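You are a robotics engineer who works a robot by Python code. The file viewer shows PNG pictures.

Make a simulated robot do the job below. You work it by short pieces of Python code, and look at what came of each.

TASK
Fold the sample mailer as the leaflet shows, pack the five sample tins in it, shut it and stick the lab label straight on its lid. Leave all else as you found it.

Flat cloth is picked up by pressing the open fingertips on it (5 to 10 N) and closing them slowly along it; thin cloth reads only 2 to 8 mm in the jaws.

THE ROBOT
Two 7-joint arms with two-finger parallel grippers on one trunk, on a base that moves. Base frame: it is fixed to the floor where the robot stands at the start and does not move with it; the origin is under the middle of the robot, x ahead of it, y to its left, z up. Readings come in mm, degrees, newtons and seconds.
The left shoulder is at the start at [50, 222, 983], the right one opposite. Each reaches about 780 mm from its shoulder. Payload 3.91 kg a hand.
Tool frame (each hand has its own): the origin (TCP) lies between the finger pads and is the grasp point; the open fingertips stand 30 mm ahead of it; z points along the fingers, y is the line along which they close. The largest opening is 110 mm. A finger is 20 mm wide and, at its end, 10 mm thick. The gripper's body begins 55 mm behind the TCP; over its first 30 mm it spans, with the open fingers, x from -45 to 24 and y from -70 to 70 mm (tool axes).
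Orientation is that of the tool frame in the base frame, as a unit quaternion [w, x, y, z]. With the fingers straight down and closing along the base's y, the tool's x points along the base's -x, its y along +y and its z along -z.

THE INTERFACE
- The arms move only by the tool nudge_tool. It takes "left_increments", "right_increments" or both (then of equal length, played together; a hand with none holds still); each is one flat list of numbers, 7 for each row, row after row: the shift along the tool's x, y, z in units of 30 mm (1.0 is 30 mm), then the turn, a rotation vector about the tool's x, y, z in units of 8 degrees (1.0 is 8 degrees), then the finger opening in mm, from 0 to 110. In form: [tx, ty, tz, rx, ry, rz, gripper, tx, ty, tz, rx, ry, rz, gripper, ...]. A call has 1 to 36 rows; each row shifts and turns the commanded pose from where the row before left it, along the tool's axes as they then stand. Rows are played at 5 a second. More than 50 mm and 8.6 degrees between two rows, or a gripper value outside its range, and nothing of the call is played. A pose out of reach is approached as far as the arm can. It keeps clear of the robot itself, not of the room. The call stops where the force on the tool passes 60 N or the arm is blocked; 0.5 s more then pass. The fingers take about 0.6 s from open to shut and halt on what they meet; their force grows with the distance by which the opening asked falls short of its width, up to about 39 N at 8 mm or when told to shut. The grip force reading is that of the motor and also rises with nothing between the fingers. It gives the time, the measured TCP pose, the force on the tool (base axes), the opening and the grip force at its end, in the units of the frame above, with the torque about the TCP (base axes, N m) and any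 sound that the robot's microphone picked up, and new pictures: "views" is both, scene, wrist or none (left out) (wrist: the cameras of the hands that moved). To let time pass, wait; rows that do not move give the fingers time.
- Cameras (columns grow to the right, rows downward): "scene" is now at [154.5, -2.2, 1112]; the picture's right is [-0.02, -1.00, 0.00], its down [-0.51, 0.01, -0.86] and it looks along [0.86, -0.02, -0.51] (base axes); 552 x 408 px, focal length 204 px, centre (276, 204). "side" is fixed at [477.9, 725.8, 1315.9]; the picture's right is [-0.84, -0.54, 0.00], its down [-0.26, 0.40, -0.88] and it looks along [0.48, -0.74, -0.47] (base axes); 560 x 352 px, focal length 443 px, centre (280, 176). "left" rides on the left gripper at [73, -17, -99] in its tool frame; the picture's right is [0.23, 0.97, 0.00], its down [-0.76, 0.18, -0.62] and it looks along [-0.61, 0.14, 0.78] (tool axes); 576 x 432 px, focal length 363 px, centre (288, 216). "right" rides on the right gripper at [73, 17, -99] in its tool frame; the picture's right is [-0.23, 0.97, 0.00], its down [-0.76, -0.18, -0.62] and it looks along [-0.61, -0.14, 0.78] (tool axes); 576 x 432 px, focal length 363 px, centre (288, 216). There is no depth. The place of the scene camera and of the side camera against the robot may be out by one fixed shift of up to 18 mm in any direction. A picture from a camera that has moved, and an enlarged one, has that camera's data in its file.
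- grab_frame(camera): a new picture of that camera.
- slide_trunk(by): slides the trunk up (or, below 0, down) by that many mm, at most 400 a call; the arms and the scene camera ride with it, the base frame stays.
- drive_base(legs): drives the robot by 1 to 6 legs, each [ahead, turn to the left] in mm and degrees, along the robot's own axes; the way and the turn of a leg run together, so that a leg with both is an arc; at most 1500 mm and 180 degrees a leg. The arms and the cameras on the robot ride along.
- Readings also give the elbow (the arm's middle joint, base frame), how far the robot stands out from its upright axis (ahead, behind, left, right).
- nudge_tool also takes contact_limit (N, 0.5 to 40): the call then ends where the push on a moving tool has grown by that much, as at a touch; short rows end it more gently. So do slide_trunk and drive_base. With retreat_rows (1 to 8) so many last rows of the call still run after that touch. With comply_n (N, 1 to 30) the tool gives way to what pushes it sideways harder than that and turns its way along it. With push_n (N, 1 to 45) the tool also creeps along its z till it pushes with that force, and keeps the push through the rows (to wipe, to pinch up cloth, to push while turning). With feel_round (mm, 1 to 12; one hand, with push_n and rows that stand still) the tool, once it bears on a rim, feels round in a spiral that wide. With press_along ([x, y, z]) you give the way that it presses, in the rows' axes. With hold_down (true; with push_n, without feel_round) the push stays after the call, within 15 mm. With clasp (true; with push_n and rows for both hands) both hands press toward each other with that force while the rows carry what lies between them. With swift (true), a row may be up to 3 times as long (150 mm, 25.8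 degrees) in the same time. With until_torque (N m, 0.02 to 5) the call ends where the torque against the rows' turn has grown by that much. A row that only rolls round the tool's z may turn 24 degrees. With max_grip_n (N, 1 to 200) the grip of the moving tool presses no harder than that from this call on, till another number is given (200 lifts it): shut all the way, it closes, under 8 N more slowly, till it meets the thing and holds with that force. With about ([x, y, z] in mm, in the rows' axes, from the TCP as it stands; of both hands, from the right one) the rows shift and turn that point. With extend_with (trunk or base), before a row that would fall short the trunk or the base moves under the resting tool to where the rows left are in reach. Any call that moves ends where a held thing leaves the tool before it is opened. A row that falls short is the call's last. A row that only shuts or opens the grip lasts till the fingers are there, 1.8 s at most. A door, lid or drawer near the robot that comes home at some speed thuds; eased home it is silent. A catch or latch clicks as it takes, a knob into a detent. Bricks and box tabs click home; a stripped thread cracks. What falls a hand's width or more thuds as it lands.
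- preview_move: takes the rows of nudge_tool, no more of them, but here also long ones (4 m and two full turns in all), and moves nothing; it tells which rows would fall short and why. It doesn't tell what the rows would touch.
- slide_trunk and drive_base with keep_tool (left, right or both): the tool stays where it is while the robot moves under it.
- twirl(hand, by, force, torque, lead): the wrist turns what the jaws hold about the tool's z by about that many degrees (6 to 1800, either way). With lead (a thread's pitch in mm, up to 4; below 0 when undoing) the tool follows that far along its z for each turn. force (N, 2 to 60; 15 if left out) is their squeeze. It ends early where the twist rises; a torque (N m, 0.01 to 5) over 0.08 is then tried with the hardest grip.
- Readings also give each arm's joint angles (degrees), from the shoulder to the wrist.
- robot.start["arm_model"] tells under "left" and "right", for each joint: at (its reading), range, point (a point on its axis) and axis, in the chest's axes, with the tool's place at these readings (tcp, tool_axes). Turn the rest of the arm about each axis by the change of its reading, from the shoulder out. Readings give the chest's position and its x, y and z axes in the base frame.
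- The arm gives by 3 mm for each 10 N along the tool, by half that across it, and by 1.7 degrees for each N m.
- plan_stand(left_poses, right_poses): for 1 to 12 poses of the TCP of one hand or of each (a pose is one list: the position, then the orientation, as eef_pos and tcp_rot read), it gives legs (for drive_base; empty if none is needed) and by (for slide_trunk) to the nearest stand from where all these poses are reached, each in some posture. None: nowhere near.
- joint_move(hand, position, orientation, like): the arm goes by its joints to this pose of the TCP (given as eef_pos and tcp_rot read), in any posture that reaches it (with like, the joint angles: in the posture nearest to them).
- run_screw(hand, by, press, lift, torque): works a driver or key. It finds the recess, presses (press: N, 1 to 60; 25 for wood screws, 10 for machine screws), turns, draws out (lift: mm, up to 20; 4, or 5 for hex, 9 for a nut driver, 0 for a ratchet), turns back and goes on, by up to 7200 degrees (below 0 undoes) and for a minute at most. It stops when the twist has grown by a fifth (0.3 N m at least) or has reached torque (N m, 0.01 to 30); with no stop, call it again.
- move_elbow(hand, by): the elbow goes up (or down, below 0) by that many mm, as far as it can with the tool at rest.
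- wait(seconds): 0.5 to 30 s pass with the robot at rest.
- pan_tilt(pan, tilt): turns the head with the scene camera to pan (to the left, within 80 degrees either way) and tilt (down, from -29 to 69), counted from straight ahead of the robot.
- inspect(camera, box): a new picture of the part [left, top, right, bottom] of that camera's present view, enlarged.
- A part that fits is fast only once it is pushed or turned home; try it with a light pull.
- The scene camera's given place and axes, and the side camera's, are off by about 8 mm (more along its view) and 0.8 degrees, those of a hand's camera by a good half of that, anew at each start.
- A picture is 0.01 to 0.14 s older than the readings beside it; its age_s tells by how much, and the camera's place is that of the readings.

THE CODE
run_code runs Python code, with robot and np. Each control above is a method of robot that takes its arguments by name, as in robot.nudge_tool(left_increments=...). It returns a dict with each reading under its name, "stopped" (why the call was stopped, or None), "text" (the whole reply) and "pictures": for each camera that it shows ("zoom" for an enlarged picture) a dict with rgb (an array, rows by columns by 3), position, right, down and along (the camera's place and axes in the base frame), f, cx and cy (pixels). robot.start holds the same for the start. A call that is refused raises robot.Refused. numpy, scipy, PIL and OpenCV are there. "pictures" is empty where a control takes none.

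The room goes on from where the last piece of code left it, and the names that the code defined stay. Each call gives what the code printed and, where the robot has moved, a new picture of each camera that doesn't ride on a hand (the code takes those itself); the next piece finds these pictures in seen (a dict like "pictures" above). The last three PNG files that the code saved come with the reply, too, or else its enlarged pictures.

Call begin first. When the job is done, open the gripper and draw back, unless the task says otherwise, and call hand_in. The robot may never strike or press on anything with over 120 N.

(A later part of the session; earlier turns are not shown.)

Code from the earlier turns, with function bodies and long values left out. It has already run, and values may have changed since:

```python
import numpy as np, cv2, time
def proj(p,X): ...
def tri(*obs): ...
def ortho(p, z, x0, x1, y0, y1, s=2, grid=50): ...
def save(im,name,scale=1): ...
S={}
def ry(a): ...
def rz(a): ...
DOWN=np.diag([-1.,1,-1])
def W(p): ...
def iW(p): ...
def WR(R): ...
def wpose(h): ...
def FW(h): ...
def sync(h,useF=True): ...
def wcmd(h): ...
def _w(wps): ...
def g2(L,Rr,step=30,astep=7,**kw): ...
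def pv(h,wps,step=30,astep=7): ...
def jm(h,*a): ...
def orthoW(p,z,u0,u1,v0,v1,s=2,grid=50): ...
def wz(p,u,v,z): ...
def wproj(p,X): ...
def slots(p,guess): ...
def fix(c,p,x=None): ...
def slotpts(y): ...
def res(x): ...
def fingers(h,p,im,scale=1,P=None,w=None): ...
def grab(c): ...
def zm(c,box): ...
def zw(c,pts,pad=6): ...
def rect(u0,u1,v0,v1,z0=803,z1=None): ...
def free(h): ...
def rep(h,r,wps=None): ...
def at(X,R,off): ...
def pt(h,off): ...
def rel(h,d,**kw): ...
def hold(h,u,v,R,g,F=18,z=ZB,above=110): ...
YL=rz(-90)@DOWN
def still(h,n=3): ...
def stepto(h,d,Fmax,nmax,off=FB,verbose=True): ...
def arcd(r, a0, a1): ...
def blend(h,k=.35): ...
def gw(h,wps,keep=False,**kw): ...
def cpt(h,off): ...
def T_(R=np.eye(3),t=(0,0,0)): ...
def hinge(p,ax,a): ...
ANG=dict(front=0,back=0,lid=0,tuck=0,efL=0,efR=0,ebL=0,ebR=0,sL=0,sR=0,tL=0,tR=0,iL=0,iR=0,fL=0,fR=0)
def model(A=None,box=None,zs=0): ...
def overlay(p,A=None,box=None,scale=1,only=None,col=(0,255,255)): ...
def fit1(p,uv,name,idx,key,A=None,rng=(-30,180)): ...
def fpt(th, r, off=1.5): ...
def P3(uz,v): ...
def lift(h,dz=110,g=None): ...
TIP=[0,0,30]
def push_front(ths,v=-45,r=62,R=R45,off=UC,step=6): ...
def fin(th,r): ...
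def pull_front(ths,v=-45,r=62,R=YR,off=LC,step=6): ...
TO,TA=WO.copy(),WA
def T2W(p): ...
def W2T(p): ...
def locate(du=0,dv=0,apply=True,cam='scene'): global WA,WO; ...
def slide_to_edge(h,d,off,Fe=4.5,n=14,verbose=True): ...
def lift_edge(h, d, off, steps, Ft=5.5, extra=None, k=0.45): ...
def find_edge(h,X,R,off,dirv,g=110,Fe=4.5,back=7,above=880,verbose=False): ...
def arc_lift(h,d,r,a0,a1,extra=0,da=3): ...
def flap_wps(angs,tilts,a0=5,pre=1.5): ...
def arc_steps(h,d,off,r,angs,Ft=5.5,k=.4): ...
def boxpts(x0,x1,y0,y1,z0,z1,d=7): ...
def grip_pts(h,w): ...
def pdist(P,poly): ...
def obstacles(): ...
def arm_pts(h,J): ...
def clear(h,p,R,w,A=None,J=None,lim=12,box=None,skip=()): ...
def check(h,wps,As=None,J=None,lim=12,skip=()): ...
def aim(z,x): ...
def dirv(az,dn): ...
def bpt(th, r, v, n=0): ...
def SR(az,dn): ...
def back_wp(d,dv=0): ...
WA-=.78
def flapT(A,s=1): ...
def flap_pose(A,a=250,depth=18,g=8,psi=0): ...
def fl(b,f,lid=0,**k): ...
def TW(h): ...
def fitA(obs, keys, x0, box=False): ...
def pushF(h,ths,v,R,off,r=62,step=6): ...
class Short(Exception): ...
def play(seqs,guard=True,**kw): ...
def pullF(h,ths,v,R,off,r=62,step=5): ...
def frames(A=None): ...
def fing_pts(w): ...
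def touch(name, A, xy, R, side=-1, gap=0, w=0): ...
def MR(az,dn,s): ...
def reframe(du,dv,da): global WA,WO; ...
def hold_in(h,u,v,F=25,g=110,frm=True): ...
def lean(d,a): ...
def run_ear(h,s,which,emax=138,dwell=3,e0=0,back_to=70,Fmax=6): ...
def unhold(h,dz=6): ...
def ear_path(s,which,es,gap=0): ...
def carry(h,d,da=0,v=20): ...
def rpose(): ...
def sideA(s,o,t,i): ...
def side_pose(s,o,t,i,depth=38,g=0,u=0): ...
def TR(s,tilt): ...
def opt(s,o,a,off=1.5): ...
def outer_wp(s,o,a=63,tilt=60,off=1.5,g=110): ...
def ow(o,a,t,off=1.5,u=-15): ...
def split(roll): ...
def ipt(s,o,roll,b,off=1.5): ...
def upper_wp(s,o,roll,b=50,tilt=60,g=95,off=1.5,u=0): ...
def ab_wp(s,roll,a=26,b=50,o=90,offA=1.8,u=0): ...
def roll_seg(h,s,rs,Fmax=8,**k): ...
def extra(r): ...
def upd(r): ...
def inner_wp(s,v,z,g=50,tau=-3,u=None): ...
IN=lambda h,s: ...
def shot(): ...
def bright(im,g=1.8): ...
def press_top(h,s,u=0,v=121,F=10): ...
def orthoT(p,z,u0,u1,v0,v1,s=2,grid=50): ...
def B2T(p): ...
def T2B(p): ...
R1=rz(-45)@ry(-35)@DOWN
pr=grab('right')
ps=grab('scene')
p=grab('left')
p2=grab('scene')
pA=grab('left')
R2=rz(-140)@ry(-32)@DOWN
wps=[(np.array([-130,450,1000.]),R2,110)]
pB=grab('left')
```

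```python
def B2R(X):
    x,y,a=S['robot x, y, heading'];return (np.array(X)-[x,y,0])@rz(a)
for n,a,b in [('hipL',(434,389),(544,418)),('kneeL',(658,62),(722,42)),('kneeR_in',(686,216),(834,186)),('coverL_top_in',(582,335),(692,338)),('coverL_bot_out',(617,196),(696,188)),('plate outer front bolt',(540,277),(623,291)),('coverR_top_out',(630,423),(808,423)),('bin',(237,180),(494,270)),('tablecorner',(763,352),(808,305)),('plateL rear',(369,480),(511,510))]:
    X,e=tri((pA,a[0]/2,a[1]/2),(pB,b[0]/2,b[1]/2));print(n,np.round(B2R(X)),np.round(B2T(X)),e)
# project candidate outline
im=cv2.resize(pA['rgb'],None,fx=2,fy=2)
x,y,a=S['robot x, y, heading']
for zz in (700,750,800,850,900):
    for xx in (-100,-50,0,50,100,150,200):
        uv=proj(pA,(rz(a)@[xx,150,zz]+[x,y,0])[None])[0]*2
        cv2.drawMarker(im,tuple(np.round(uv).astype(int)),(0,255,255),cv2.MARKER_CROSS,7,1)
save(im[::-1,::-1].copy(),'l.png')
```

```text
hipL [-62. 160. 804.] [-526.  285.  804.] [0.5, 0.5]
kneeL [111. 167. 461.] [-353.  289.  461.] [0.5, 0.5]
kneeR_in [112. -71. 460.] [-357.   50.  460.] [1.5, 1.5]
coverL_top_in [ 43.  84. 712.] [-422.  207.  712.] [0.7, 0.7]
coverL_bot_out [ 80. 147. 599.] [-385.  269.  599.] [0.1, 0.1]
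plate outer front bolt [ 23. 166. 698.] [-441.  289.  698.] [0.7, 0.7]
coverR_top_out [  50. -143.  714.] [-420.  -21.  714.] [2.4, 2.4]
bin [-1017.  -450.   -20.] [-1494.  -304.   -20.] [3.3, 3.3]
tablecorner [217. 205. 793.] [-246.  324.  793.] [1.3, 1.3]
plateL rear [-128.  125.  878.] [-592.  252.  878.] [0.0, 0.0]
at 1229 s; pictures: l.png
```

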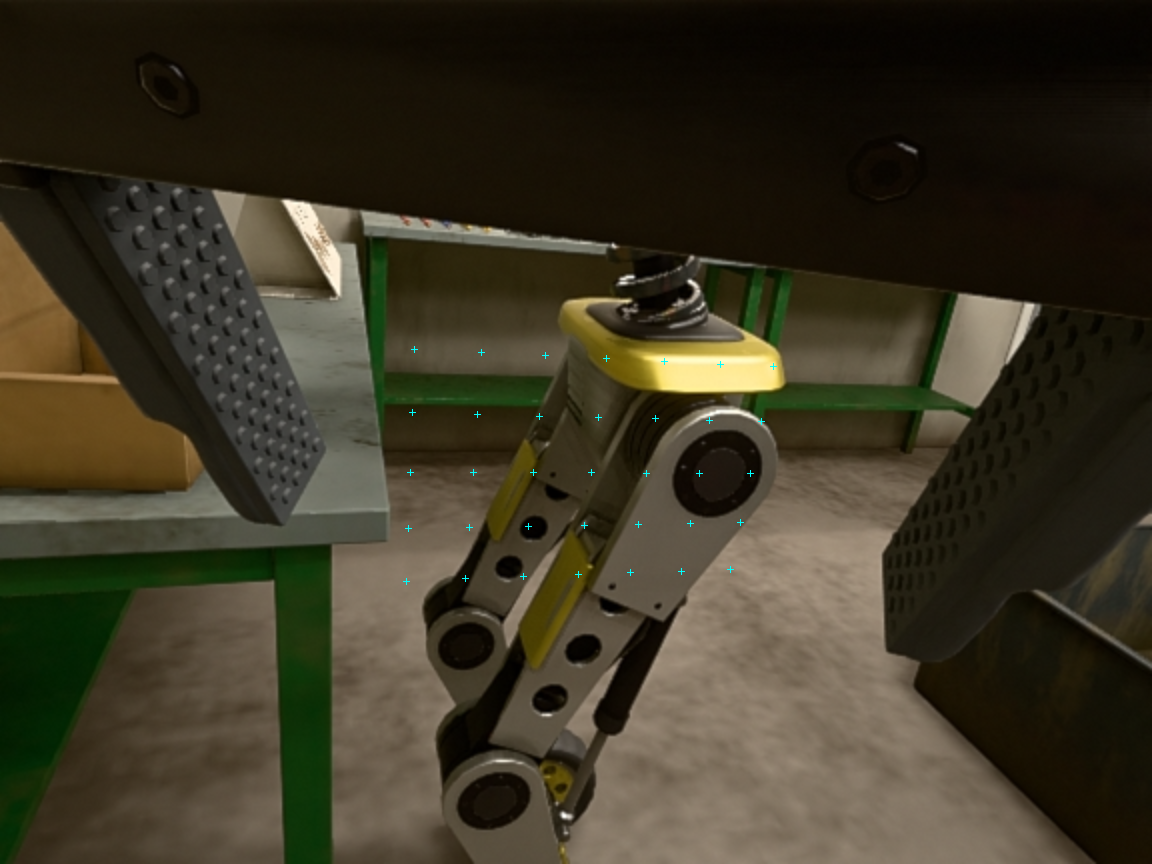

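```python
upd(robot.pan_tilt(pan=0,tilt=52))
gw('left',[(np.array([-200,450,990.]),rz(-115)@DOWN,110),(np.array([-150,330,990.]),YL,110)],quiet=True)
gw('right',[(np.array([10,-280,1050.]),rz(-40)@ry(-15)@DOWN,80),(np.array([-60,-220,1000.]),DOWN,40)],quiet=True)
wps=[(at([-20,-122,910],DOWN,TIP),DOWN,34),(at([-20,-122,845],DOWN,TIP),DOWN,34)]
check('right',wps)
tgt=T2W([-20,-60,0]);da=TA+1-WA;print(tgt,da,W2T([0,0,0]))
p1=rz(da)@np.array([-20,-122,875.])+[tgt[0],tgt[1],0]
check('right',[(p1,rz(da)@DOWN,10)],J=None)
gw('right',wps[:1]);gw('right',wps[1:],step=15)
save(grab('right')['rgb'],'r.png',1.5)
```

```text
0 [ -20. -122.  940.] J [  90   29 -101  106   87  -80   81]  []
1 [ -20. -122.  875.] J [ 78  28 -98 102  76 -79  80]  ['fing-sR 11', 'fing-tR 12']
[  35.8 -224.5    0. ] 5.619405056397633 [-37.6 166.7   0. ]
0 [  28. -348.  875.] J [ 77  60 -96  99  81 -74  39]  []
t=1237 right p=[ -17.8 -122.7  940. ] F=[ 0.1 -0.3 -0.4] w=34.1 J=[ 102   25 -114  106   95  -69   81] ERR [ 2.2 -0.7 -0. ]
t=1238 right p=[ -22.4 -119.7  875.4] F=[-0.1 -0.1  0.6] w=34.1 J=[  95   23 -119  103   88  -63   83] ERR [-2.4  2.3  0.4]
at 1238 s; pictures: scene, side, r.png
```

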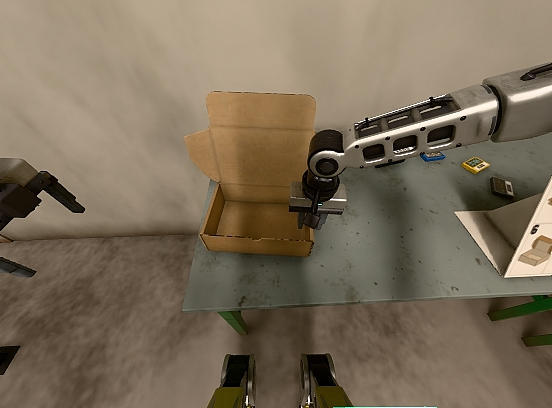

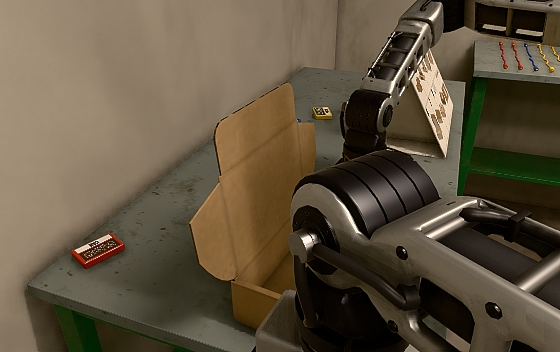

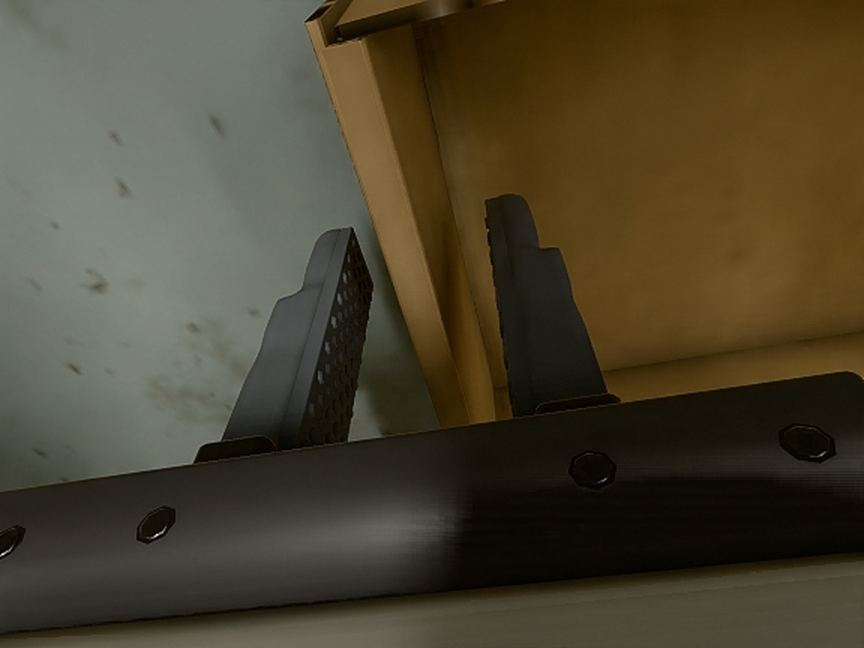

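```python
h='right'
gw(h,[(None,None,0)]*6,keep=True,max_grip_n=12,quiet=True);print('pinch',S[h+'_width'],FW(h))
p,R=wcmd(h);p1=rz(da)@[p[0],p[1],0]+[tgt[0],tgt[1],p[2]]
gw(h,[(p1,rz(da)@R)],step=10,astep=2,keep=True)
print(still(h))
gw(h,[(None,None,34)]*3,keep=True,max_grip_n=200,quiet=True)
rel(h,[0,0,80],quiet=True);reframe(tgt[0],tgt[1],da)
gw('right',[(np.array([-130,-170,1000.]),DOWN,60)],quiet=True)
upd(robot.pan_tilt(pan=-10,tilt=45))
ps=grab('scene');save(overlay(ps,scale=2),'s.png')
```

```text
pinch 9.0 [-0.5  0.2  0.2]
t=1246 right p=[  25.9 -347.2  875.2] F=[-1.1  0.3  2.9] w=9.0 J=[  97   56 -122  100   89  -63   40] ERR [-1.9  0.7  0.2]
[-1.  -0.   2.6]
at 1252 s; pictures: scene, side, s.png
```

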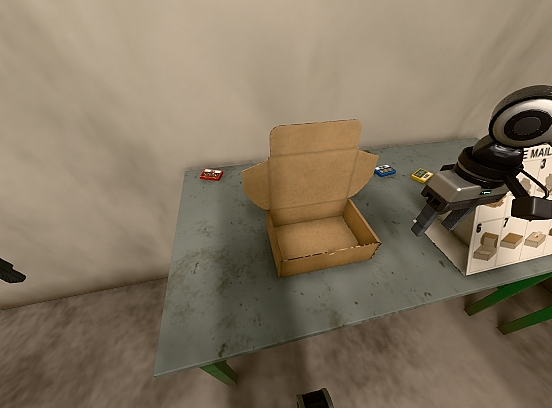

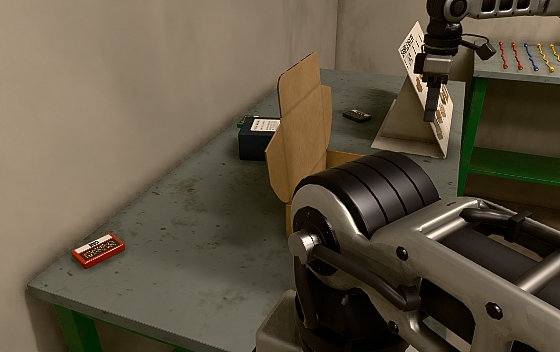

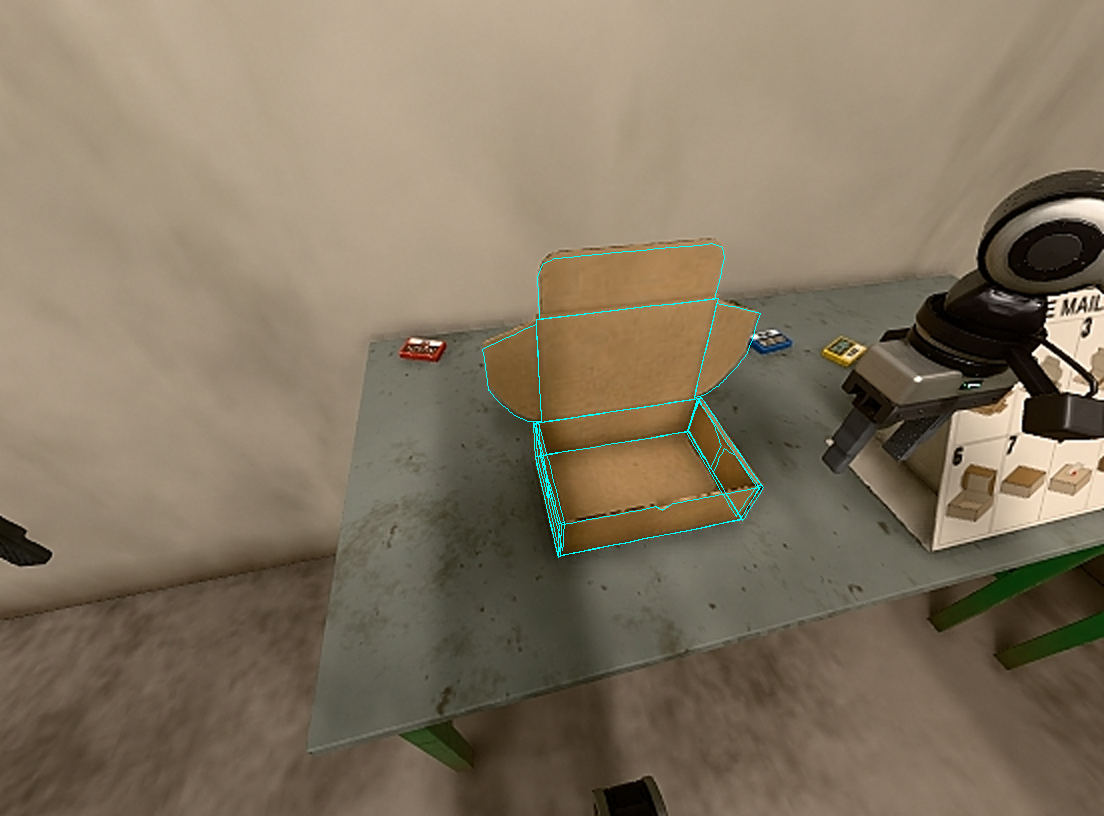

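```python
def R2W(p):
    x,y,a=S['robot x, y, heading'];return iW(rz(a)@np.array(p,float)+[x,y,0])
def RR(R): return rz(S['robot x, y, heading'][2]-WA)@R
wl=[(R2W([250,260,1040]),RR(rz(-45)@DOWN),60)];wr=[(R2W([250,-190,1040]),RR(DOWN),60)]
check('left',wl);check('right',wr)
gw('left',wl);gw('right',wr)
print(S['left_elbow'],S['right_elbow'],S['stands out'])
def drive(legs,**kw):
    r=upd(robot.drive_base(legs=legs,**kw));sync('left',False);sync('right',False);print('drive',r['stopped'],'t',S['t'],rpose());return r
drive([[-250,0],[0,-50]])
P,a=rpose();d=(-58-P[1])/np.sin(np.radians(a));print(d)
drive([[d,0]])
P,a=rpose();drive([[0,1-a]])
ps=grab('scene');save(overlay(ps,scale=2),'s.png')
```

```text
0 [-184.  442. 1040.] J [ 94  79 -82 144 102 -97  21] IKERR 6 2 []
0 [-202.   -8. 1040.] J [102  62 -90 144 104 -92  83] IKERR 8 2 []
Traceback (most recent call last):
  File "code32", line 8, in gw
    return _gw(h,wps,**kw)
  File "code14", line 4, in gw
    r=go(h,[(None if w[0] is None else W(w[0]),None if len(w)<2 or w[1] is None else WR(w[1]),w[2] if len(w)>2 else None) for w in wps],quiet=True,**kw)
  File "code22", line 32, in go
    return play({h:plan_seq(h,wps,step,astep)},**kw)
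  File "code73", line 12, in play
    if 'every row is in reach' not in t: raise Short(t)
                                         ^^^^^^^^^^^^^^
Short: left hand would fall short: row 6, 7 (row 6: joint 4 at its end (1 is at the shoulder); short by 7.0 mm and 2.0 degrees; the last pose is in reach with the trunk moved by -50.0 mm; with extend_with the robot looks for a place from which the rows are in reach)
at 1252 s; pictures: scene, side
```

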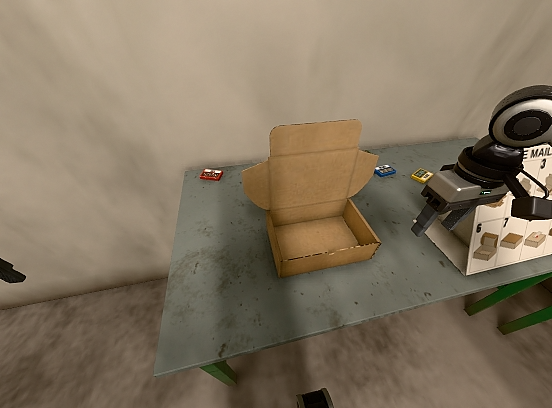

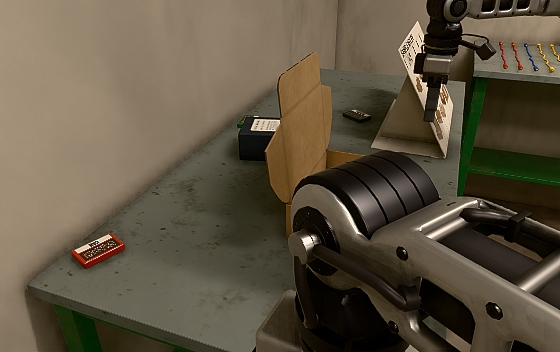

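```python
wl=[(R2W([295,280,1030]),RR(rz(-45)@DOWN),60)];wr=[(R2W([295,-170,1030]),RR(DOWN),60)]
check('left',wl);check('right',wr)
gw('left',wl);gw('right',wr)
print(B2R(S['left_elbow']),B2R(S['right_elbow']),S['stands out'])
def drive(legs,**kw):
    r=upd(robot.drive_base(legs=[[float(a),float(b)] for a,b in legs],**kw));sync('left',False);sync('right',False);print('drive',r['stopped'],'t',S['t'],rpose());return r
drive([[-280,0],[0,-50]])
P,a=rpose();d=(-58-P[1])/np.sin(np.radians(a));print(d)
drive([[d,0]])
P,a=rpose();drive([[0,1-a]])
ps=grab('scene');save(overlay(ps,scale=2),'s.png')
```

```text
0 [-138.  460. 1030.] J [ 87  78 -79 137  96 -96  13]  []
0 [-156.   10. 1030.] J [105  55 -98 137  99 -87  81]  []
t=1253 left p=[-137.4  458.4 1030.7] F=[-0.2 -1.6 -0.6] w=59.7 J=[ 81  77 -72 136  96 -98  14]
t=1255 right p=[-156.    11.1 1031.5] F=[-0.3 -0.  -0.4] w=60.3 J=[ 117   53 -111  138  101  -79   81]
[ 129.1  510.5 1183.3] [ 230.2 -443.6 1273.5] [354.0, 293.0, 572.0, 515.0]
drive None t 1259.6 (array([-757.5,  135.6,    0. ]), -51.64)
246.94143668079113
drive None t 1261.6 (array([-605.1,  -60.8,    0. ]), -51.739999999999995)
drive None t 1264.5 (array([-603.1,  -60.3,    0. ]), 2.0600000000000005)
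at 1264 s; pictures: scene, side, s.png
```

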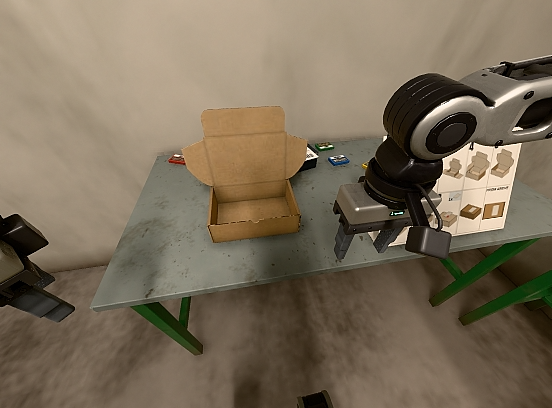

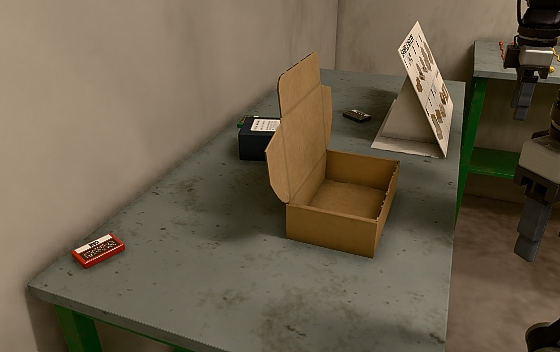

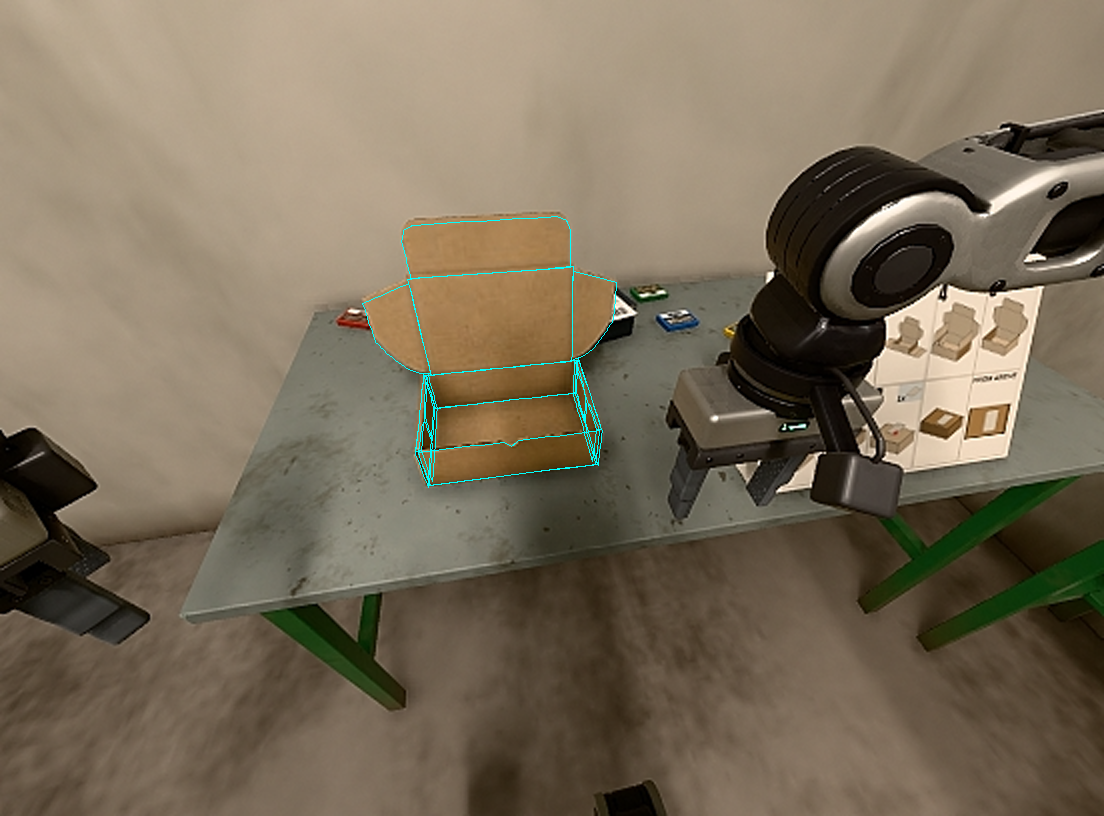

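```python
gw('right',[(R2W([330,-40,1060]),RR(DOWN),60)])
upd(robot.pan_tilt(pan=-40,tilt=28))
ps=grab('scene');save(ps['rgb'],'s.png',2)
def TP(P): return np.array([T2W(p) for p in P])
zl=zw('scene',TP([[-185,-395,800],[-38,-390,1060],[-38,-820,1060],[-185,-820,800]]));save(zl['rgb'],'z.png',2)
zs=zm('side',[330,10,490,170]);save(zs['rgb'],'zs.png',2)
```

```text
t=1266 right p=[-252.2  -24.2 1059.1] F=[-0.6 -0.6  0.1] w=60.3 J=[ 116   23 -103  117  110  -78   89]
at 1267 s; pictures: scene, side, s.png, z.png, zs.png
```

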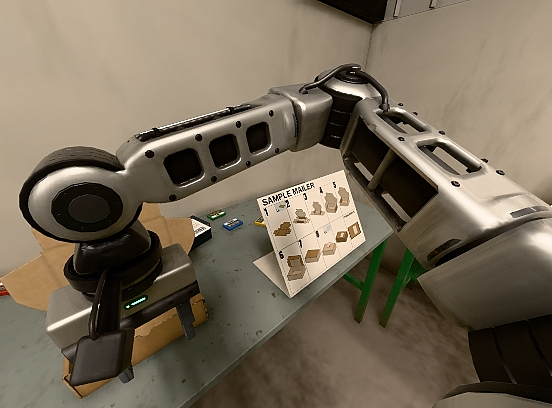

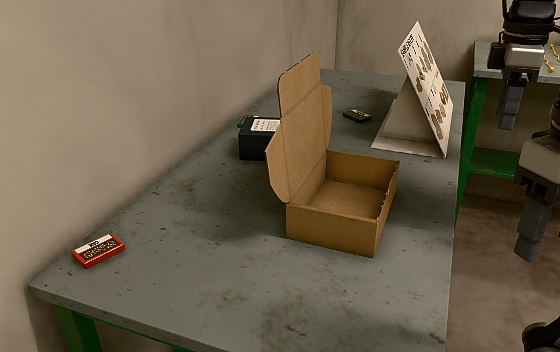

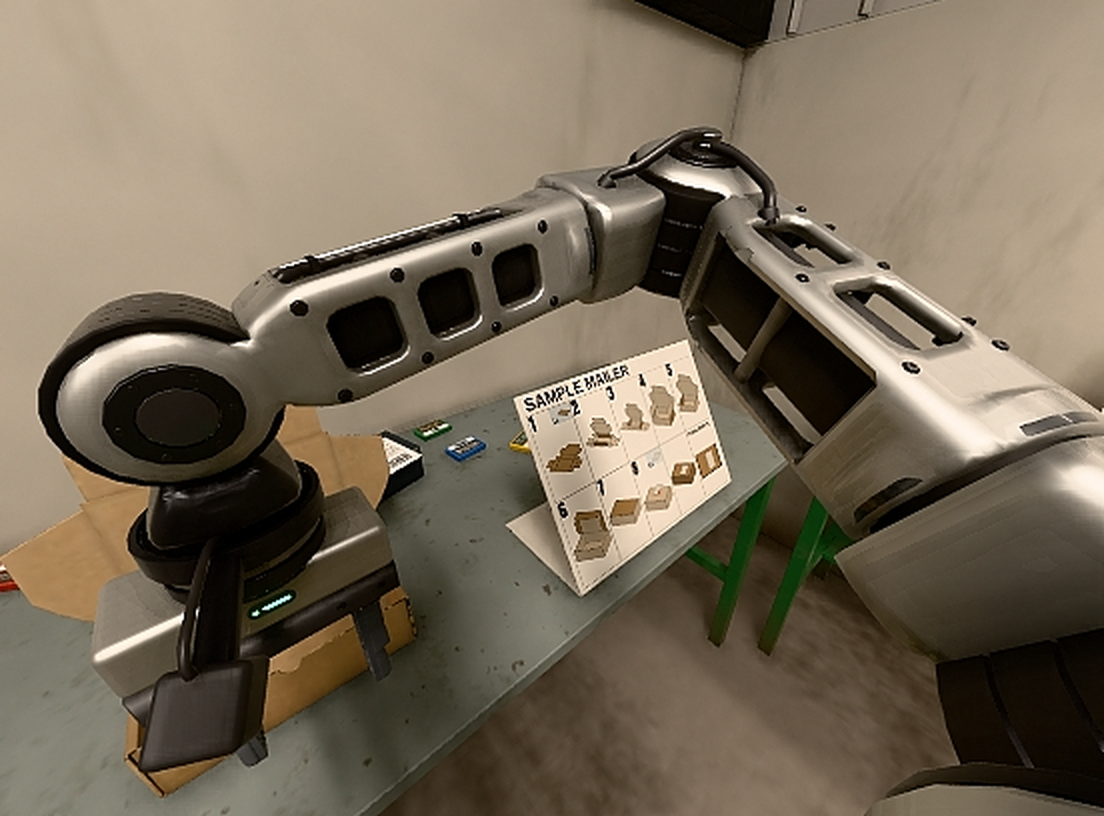

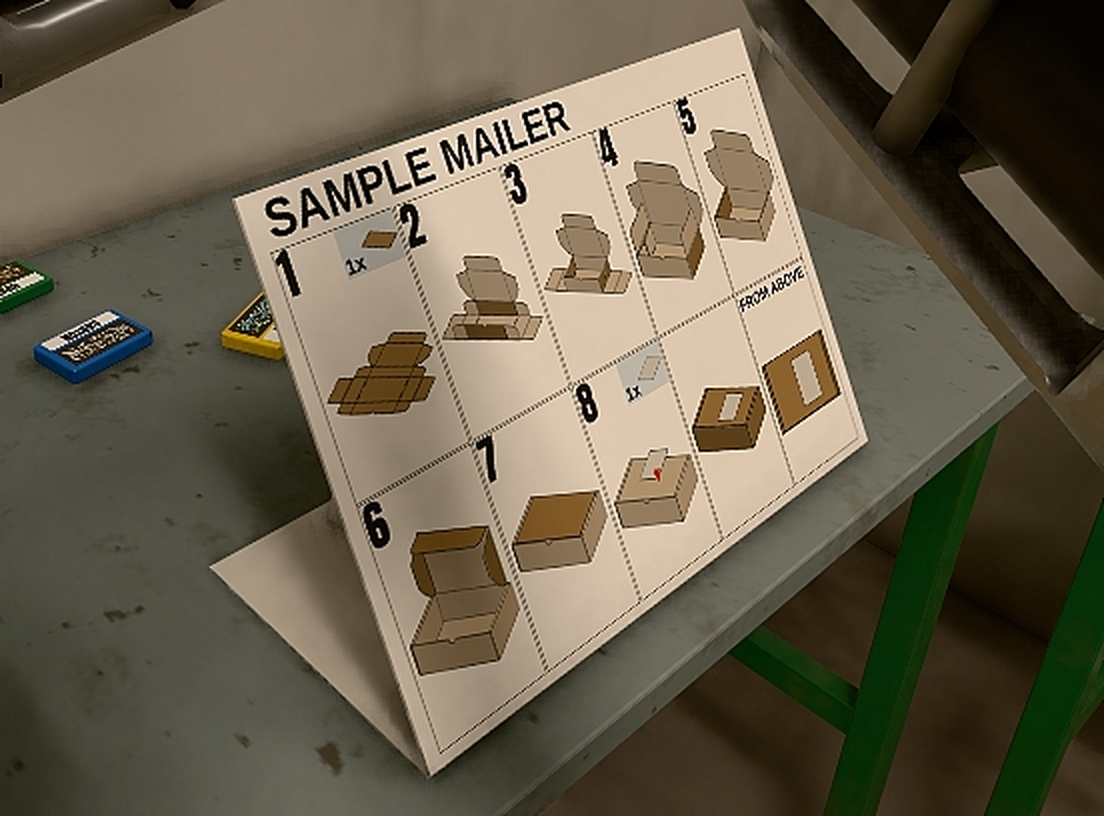

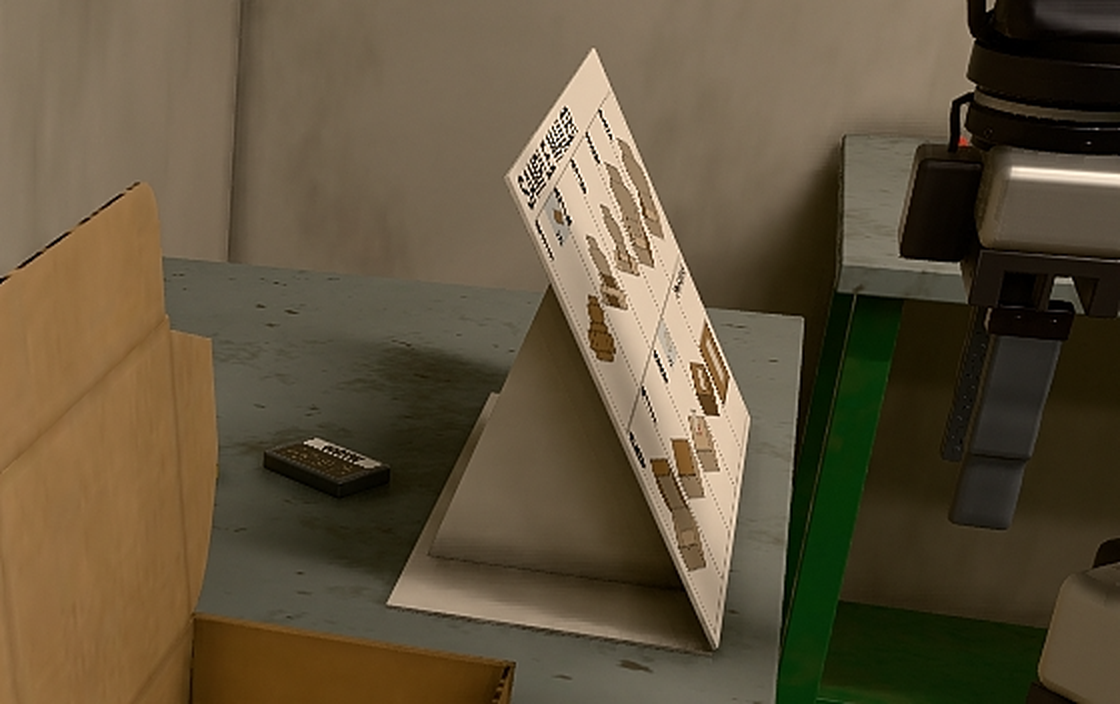

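```python
LF={}
for n,a,b in [('tl',(233,198),(507,178)),('tr',(738,28),(594,48)),('br',(868,441),(750,416)),('bl',(429,776),(718,648)),('bb',(209,567),(387,602))]:
    X,e=tri((zl,a[0]/2,a[1]/2),(zs,b[0]/2,b[1]/2));LF[n]=B2T(X);print(n,np.round(B2T(X)),e)
gw('right',[(R2W([320,-170,1040]),RR(DOWN),60)],quiet=True)
upd(robot.pan_tilt(pan=0,tilt=45))
P,a=rpose();drive([[-440-P[0],0]])
z1=zw('scene',rect(-100,130,-190,190,800,1110));save(overlay(z1,scale=2),'s.png')
z3=zw('side',rect(-100,130,-190,190,800,1110));save(overlay(z3,scale=2),'sd.png')
```

```text
tl [ -38. -394. 1066.] [1.9, 1.9]
tr [ -30. -801. 1068.] [0.4, 0.4]
br [-179. -805.  812.] [1.2, 1.2]
bl [-190. -396.  808.] [1.8, 1.8]
bb [   2. -389.  806.] [0.9, 0.9]
drive None t 1271.8 (array([-443.5,  -57.1,    0. ]), 2.0600000000000005)
at 1272 s; pictures: scene, side, s.png, sd.png
```

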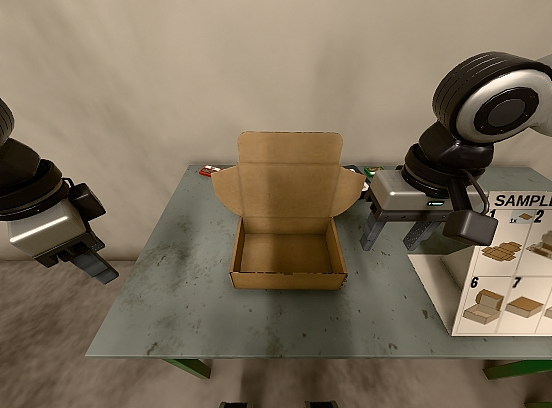

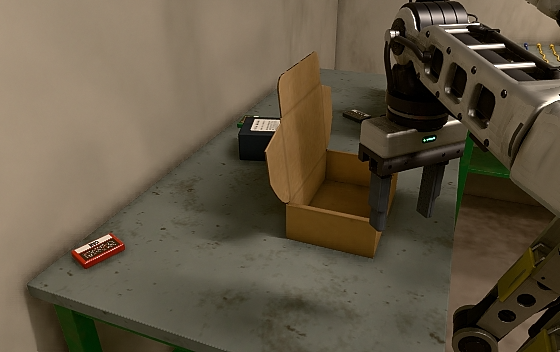

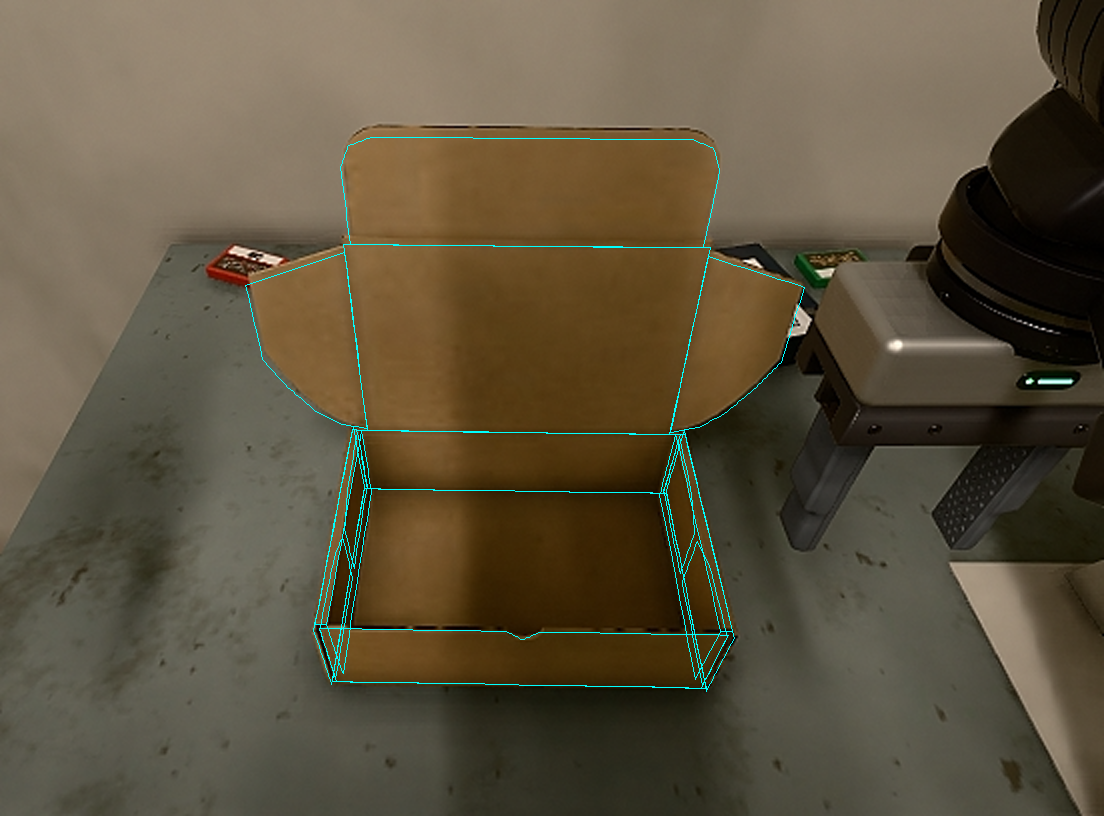

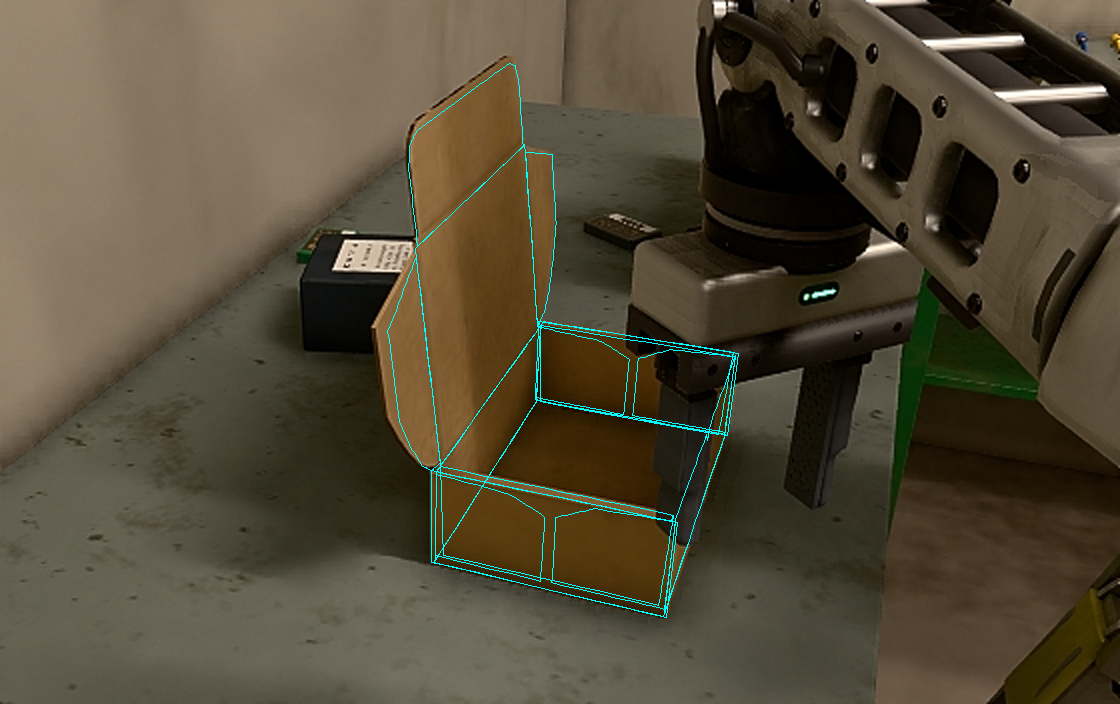

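```python
def plane_view(p,Tm,x0,x1,y0,y1,s=3,grid=20):
    q=dict(p);M=(rz(WA)@Tm[:3,:3]).T;q['position']=M@(p['position']-W(Tm[:3,3]))
    for k in('right','down','along'): q[k]=M@p[k]
    return ortho(q,0,x0,x1,y0,y1,s,grid)
ANG.update(fL=-3,fR=0,lid=-7)
z1=zw('scene',rect(70,130,-190,190,860,1110))
save(plane_view(z1,frames()['lid']@T_(t=[0,0,1.5]),135,400,-195,195,3,20),'o.png')
```

```text
at 1272 s; pictures: o.png
```

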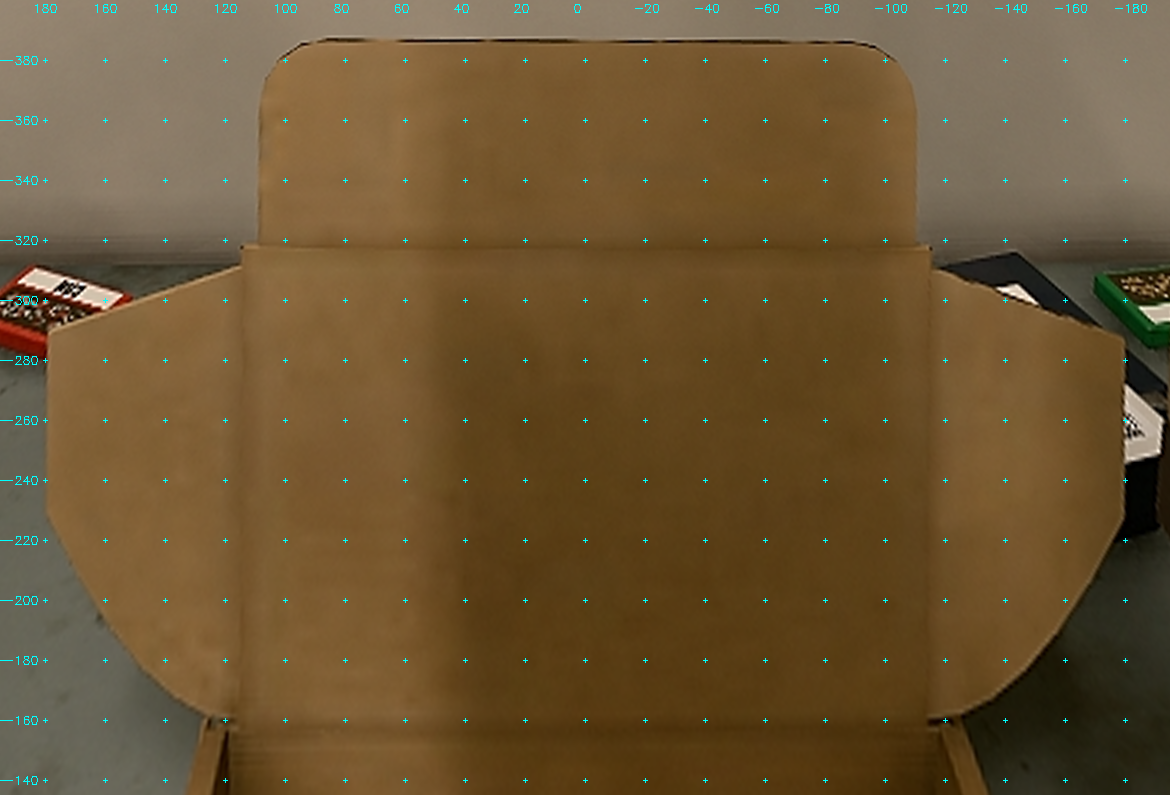

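```python
HL,HT,ET=157,317.3,386
FLP=[(161,114.5),(161.5,124),(168,137),(180,150),(200,165),(228,179.5),(288,179.5),(311,114.5)]
def frames(A=None):
    a=dict(ANG);a.update(A or {});B=T_(t=[0,0,801.5]);o={'floor':B}
    o['front']=B@hinge([-81,0,0],[0,1,0],a['front']);o['back']=B@hinge([81,0,0],[0,-1,0],a['back'])
    o['lid']=o['back']@hinge([HL,0,0],[0,-1,0],a['lid']);o['tuck']=o['lid']@hinge([HT,0,0],[0,-1,0],a['tuck'])
    for n,s in(('L',1),('R',-1)):
        o['s'+n]=B@hinge([0,s*126,0],[s,0,0],a['s'+n]);o['t'+n]=o['s'+n]@hinge([0,s*202,0],[s,0,0],a['t'+n]);o['i'+n]=o['t'+n]@hinge([0,s*209,0],[s,0,0],a['i'+n])
        o['f'+n]=o['lid']@hinge([0,s*114.5,0],[s,0,0],a['f'+n])
    return o
POLY={'floor':[(-81,-126),(81,-126),(81,126),(-81,126)],'front':[(-81,-123),(-156.5,-123),(-156.5,-10),(-146,0),(-156.5,10),(-156.5,123),(-81,123)],
 'back':[(81,-123),(HL,-123),(HL,123),(81,123)],'lid':[(HL,-114.5),(HT,-114.5),(HT,114.5),(HL,114.5)],
 'tuck':[(HT,-109.5),(364,-109.5),(379,-103),(ET,-88),(ET,88),(379,103),(364,109.5),(HT,109.5)]}
for n,s in(('L',1),('R',-1)):
    m=lambda P:[(x,s*y) for x,y in P]
    POLY['s'+n]=m([(-83,126),(-83,202),(83,202),(83,126)]);POLY['t'+n]=m([(-79,202),(-79,209),(79,209),(79,202)]);POLY['i'+n]=m([(-79,209),(-76.5,282),(76.5,282),(79,209)]);POLY['f'+n]=m(FLP)
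def model(A=None,box=None,zs=0):
    F=frames(A);return {n:np.array([F[n][:3,:3]@[x,y,zs]+F[n][:3,3] for x,y in P]) for n,P in POLY.items()}
def obstacles():
    t=lambda P:np.array([T2W(p) for p in P])
    return {'leaf':t([LF['bl'],LF['tl'],LF['tr'],LF['br']]),'leafside':t([[-185,-470,800],[-85,-470,985],[0,-470,800]]),'leafback':t([[-85,-470,985],[0,-470,800],[5,-725,800],[-80,-725,985]]),
      'wall':t([[430,600,700],[430,600,1600],[445,-900,1600],[445,-900,700]]),'disp':t([[195,-225,872],[305,-198,872],[337,-308,872],[225,-345,872]])}
def fpose(s,phi,lid=None,beta=42,a0=262,d0=42,g=30,cam=-1):
    n='fL' if s>0 else 'fR';A={n:phi,'lid':ANG['lid'] if lid is None else lid};T=frames(A)[n];b=np.radians(beta)
    R=T[:3,:3]@aim([-np.sin(b),-s*np.cos(b),0],cam*np.array([np.cos(b),-s*np.sin(b),0]))
    X=T[:3,:3]@[a0,s*(114.5+d0),0]+T[:3,3]
    return (at(X,R,TIP),R,g),A
ANG['back']=90.3
L=[fpose(1,ph,g=3) for ph in (-3,25,50,75,100,115,128)]
check('left',[l[0] for l in L],[l[1] for l in L],skip=('fL',))
L=[fpose(-1,ph,g=3) for ph in (-3,25,50,75,100,115,128)]
check('right',[l[0] for l in L],[l[1] for l in L],skip=('fR',))
check('right',[(at([-45,-122,845],DOWN,TIP),DOWN,10)]);check('left',[(at([-45,122,845],DOWN,TIP),DOWN,10)])
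print(S['left_joint angles'],S['right_joint angles'])
```

```text
0 [  99.  179. 1001.] J [ 67  38 -59  67 114 -85 -67]  []
1 [  68.  173. 1005.] J [ 59  53 -58  99  99 -61 -28]  []
2 [  46.  156. 1007.] J [ 62  56 -64 118  67 -57  21]  []
3 [  34.  131. 1009.] J [ 69  46 -74 126  43 -77  63]  []
4 [  32.  103. 1009.] J [ 85  29 -92 120  43 -96  98]  []
5 [  37.   87. 1009.] J [  98   17 -105  110   57  -97  117]  []
6 [  45.   75. 1008.] J [ 103    7 -111   99   68  -98  127]  []
0 [  99. -179. 1001.] J [ 71  46 -69  68 123 -82 -72]  ['arm-leaf 1']
1 [  68. -173. 1005.] J [ 63  60 -63 100 106 -58 -33]  ['cam-leaf 28', 'arm-leaf 12']
2 [  46. -156. 1007.] J [ 64  64 -68 120  72 -52  18]  []
3 [  34. -131. 1009.] J [ 69  54 -75 129  44 -73  62]  []
4 [  32. -103. 1009.] J [ 84  37 -91 124  42 -96  96]  []
5 [  37.  -87. 1009.] J [  97   24 -105  115   55  -98  116]  []
6 [  45.  -75. 1008.] J [ 103   14 -112  104   67  -98  127]  []
0 [ -45. -122.  875.] J [  79   41 -100  113   75  -77   75]  ['fing-sR -1', 'fing-tR 1', 'fing-iR 0']
0 [-45. 122. 875.] J [ 71  35 -91 109  71 -84  75]  ['fing-sL -0', 'fing-tL 1', 'fing-iL 1']
[78.9, 77.3, -69.4, 136.3, 95.3, -98.5, 13.5] [115.9, 50.9, -108.2, 130.8, 104.0, -81.3, 75.8]
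at 1272 s; pictures: none, as the robot has not moved
```

```python
def hold_wall(h,s,u=-40,F=22):
    gw(h,[(at([u,s*122,915],DOWN,TIP),DOWN,34)],quiet=True)
    gw(h,[(at([u,s*122,845],DOWN,TIP),DOWN,34)],step=15,quiet=True)
    gw(h,[(at([u,s*122,845],DOWN,TIP),DOWN,20)]*2,step=15,quiet=True)
    gw(h,[(None,None,0)]*6,keep=True,max_grip_n=F,quiet=True);print('pinch',S[h+'_width'],FW(h),wpose(h)[0])
def free_wall(h):
    gw(h,[(None,None,34)]*3,keep=True,max_grip_n=200,quiet=True);rel(h,[0,0,75],quiet=True)
hold_wall('right',-1)
w0,A0=fpose(1,-3,g=34);pre=(w0[0]-w0[1][:,2]*60,w0[1],34)
check('left',[pre,w0])
gw('left',[pre]);gw('left',[(w0[0]-w0[1][:,2]*8,w0[1],34)],step=15)
save(grab('left')['rgb'],'l.png',1.5)
z1=zw('scene',rect(-100,130,-190,250,800,1110));save(overlay(z1,scale=2),'s.png')
```

```text
pinch 9.3 [ 1.  -0.3 -1.4] [ -39.2 -122.9  875.2]
0 [ 106.  223. 1041.] J [ 73  41 -60  62 118 -92 -69]  []
1 [  99.  179. 1001.] J [ 66  38 -57  68 113 -86 -66]  []
t=1280 left p=[ 104.8  224.3 1043. ] F=[-0.   0.5  0.3] w=33.8 J=[ 74  41 -61  62 119 -92 -70] ERR [-0.7  1.   2.1]
t=1281 left p=[  99.   183.8 1007.8] F=[ 0.1 -0.6  0.4] w=33.8 J=[ 69  39 -62  67 117 -85 -68]
at 1281 s; pictures: scene, side, l.png, s.png
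```

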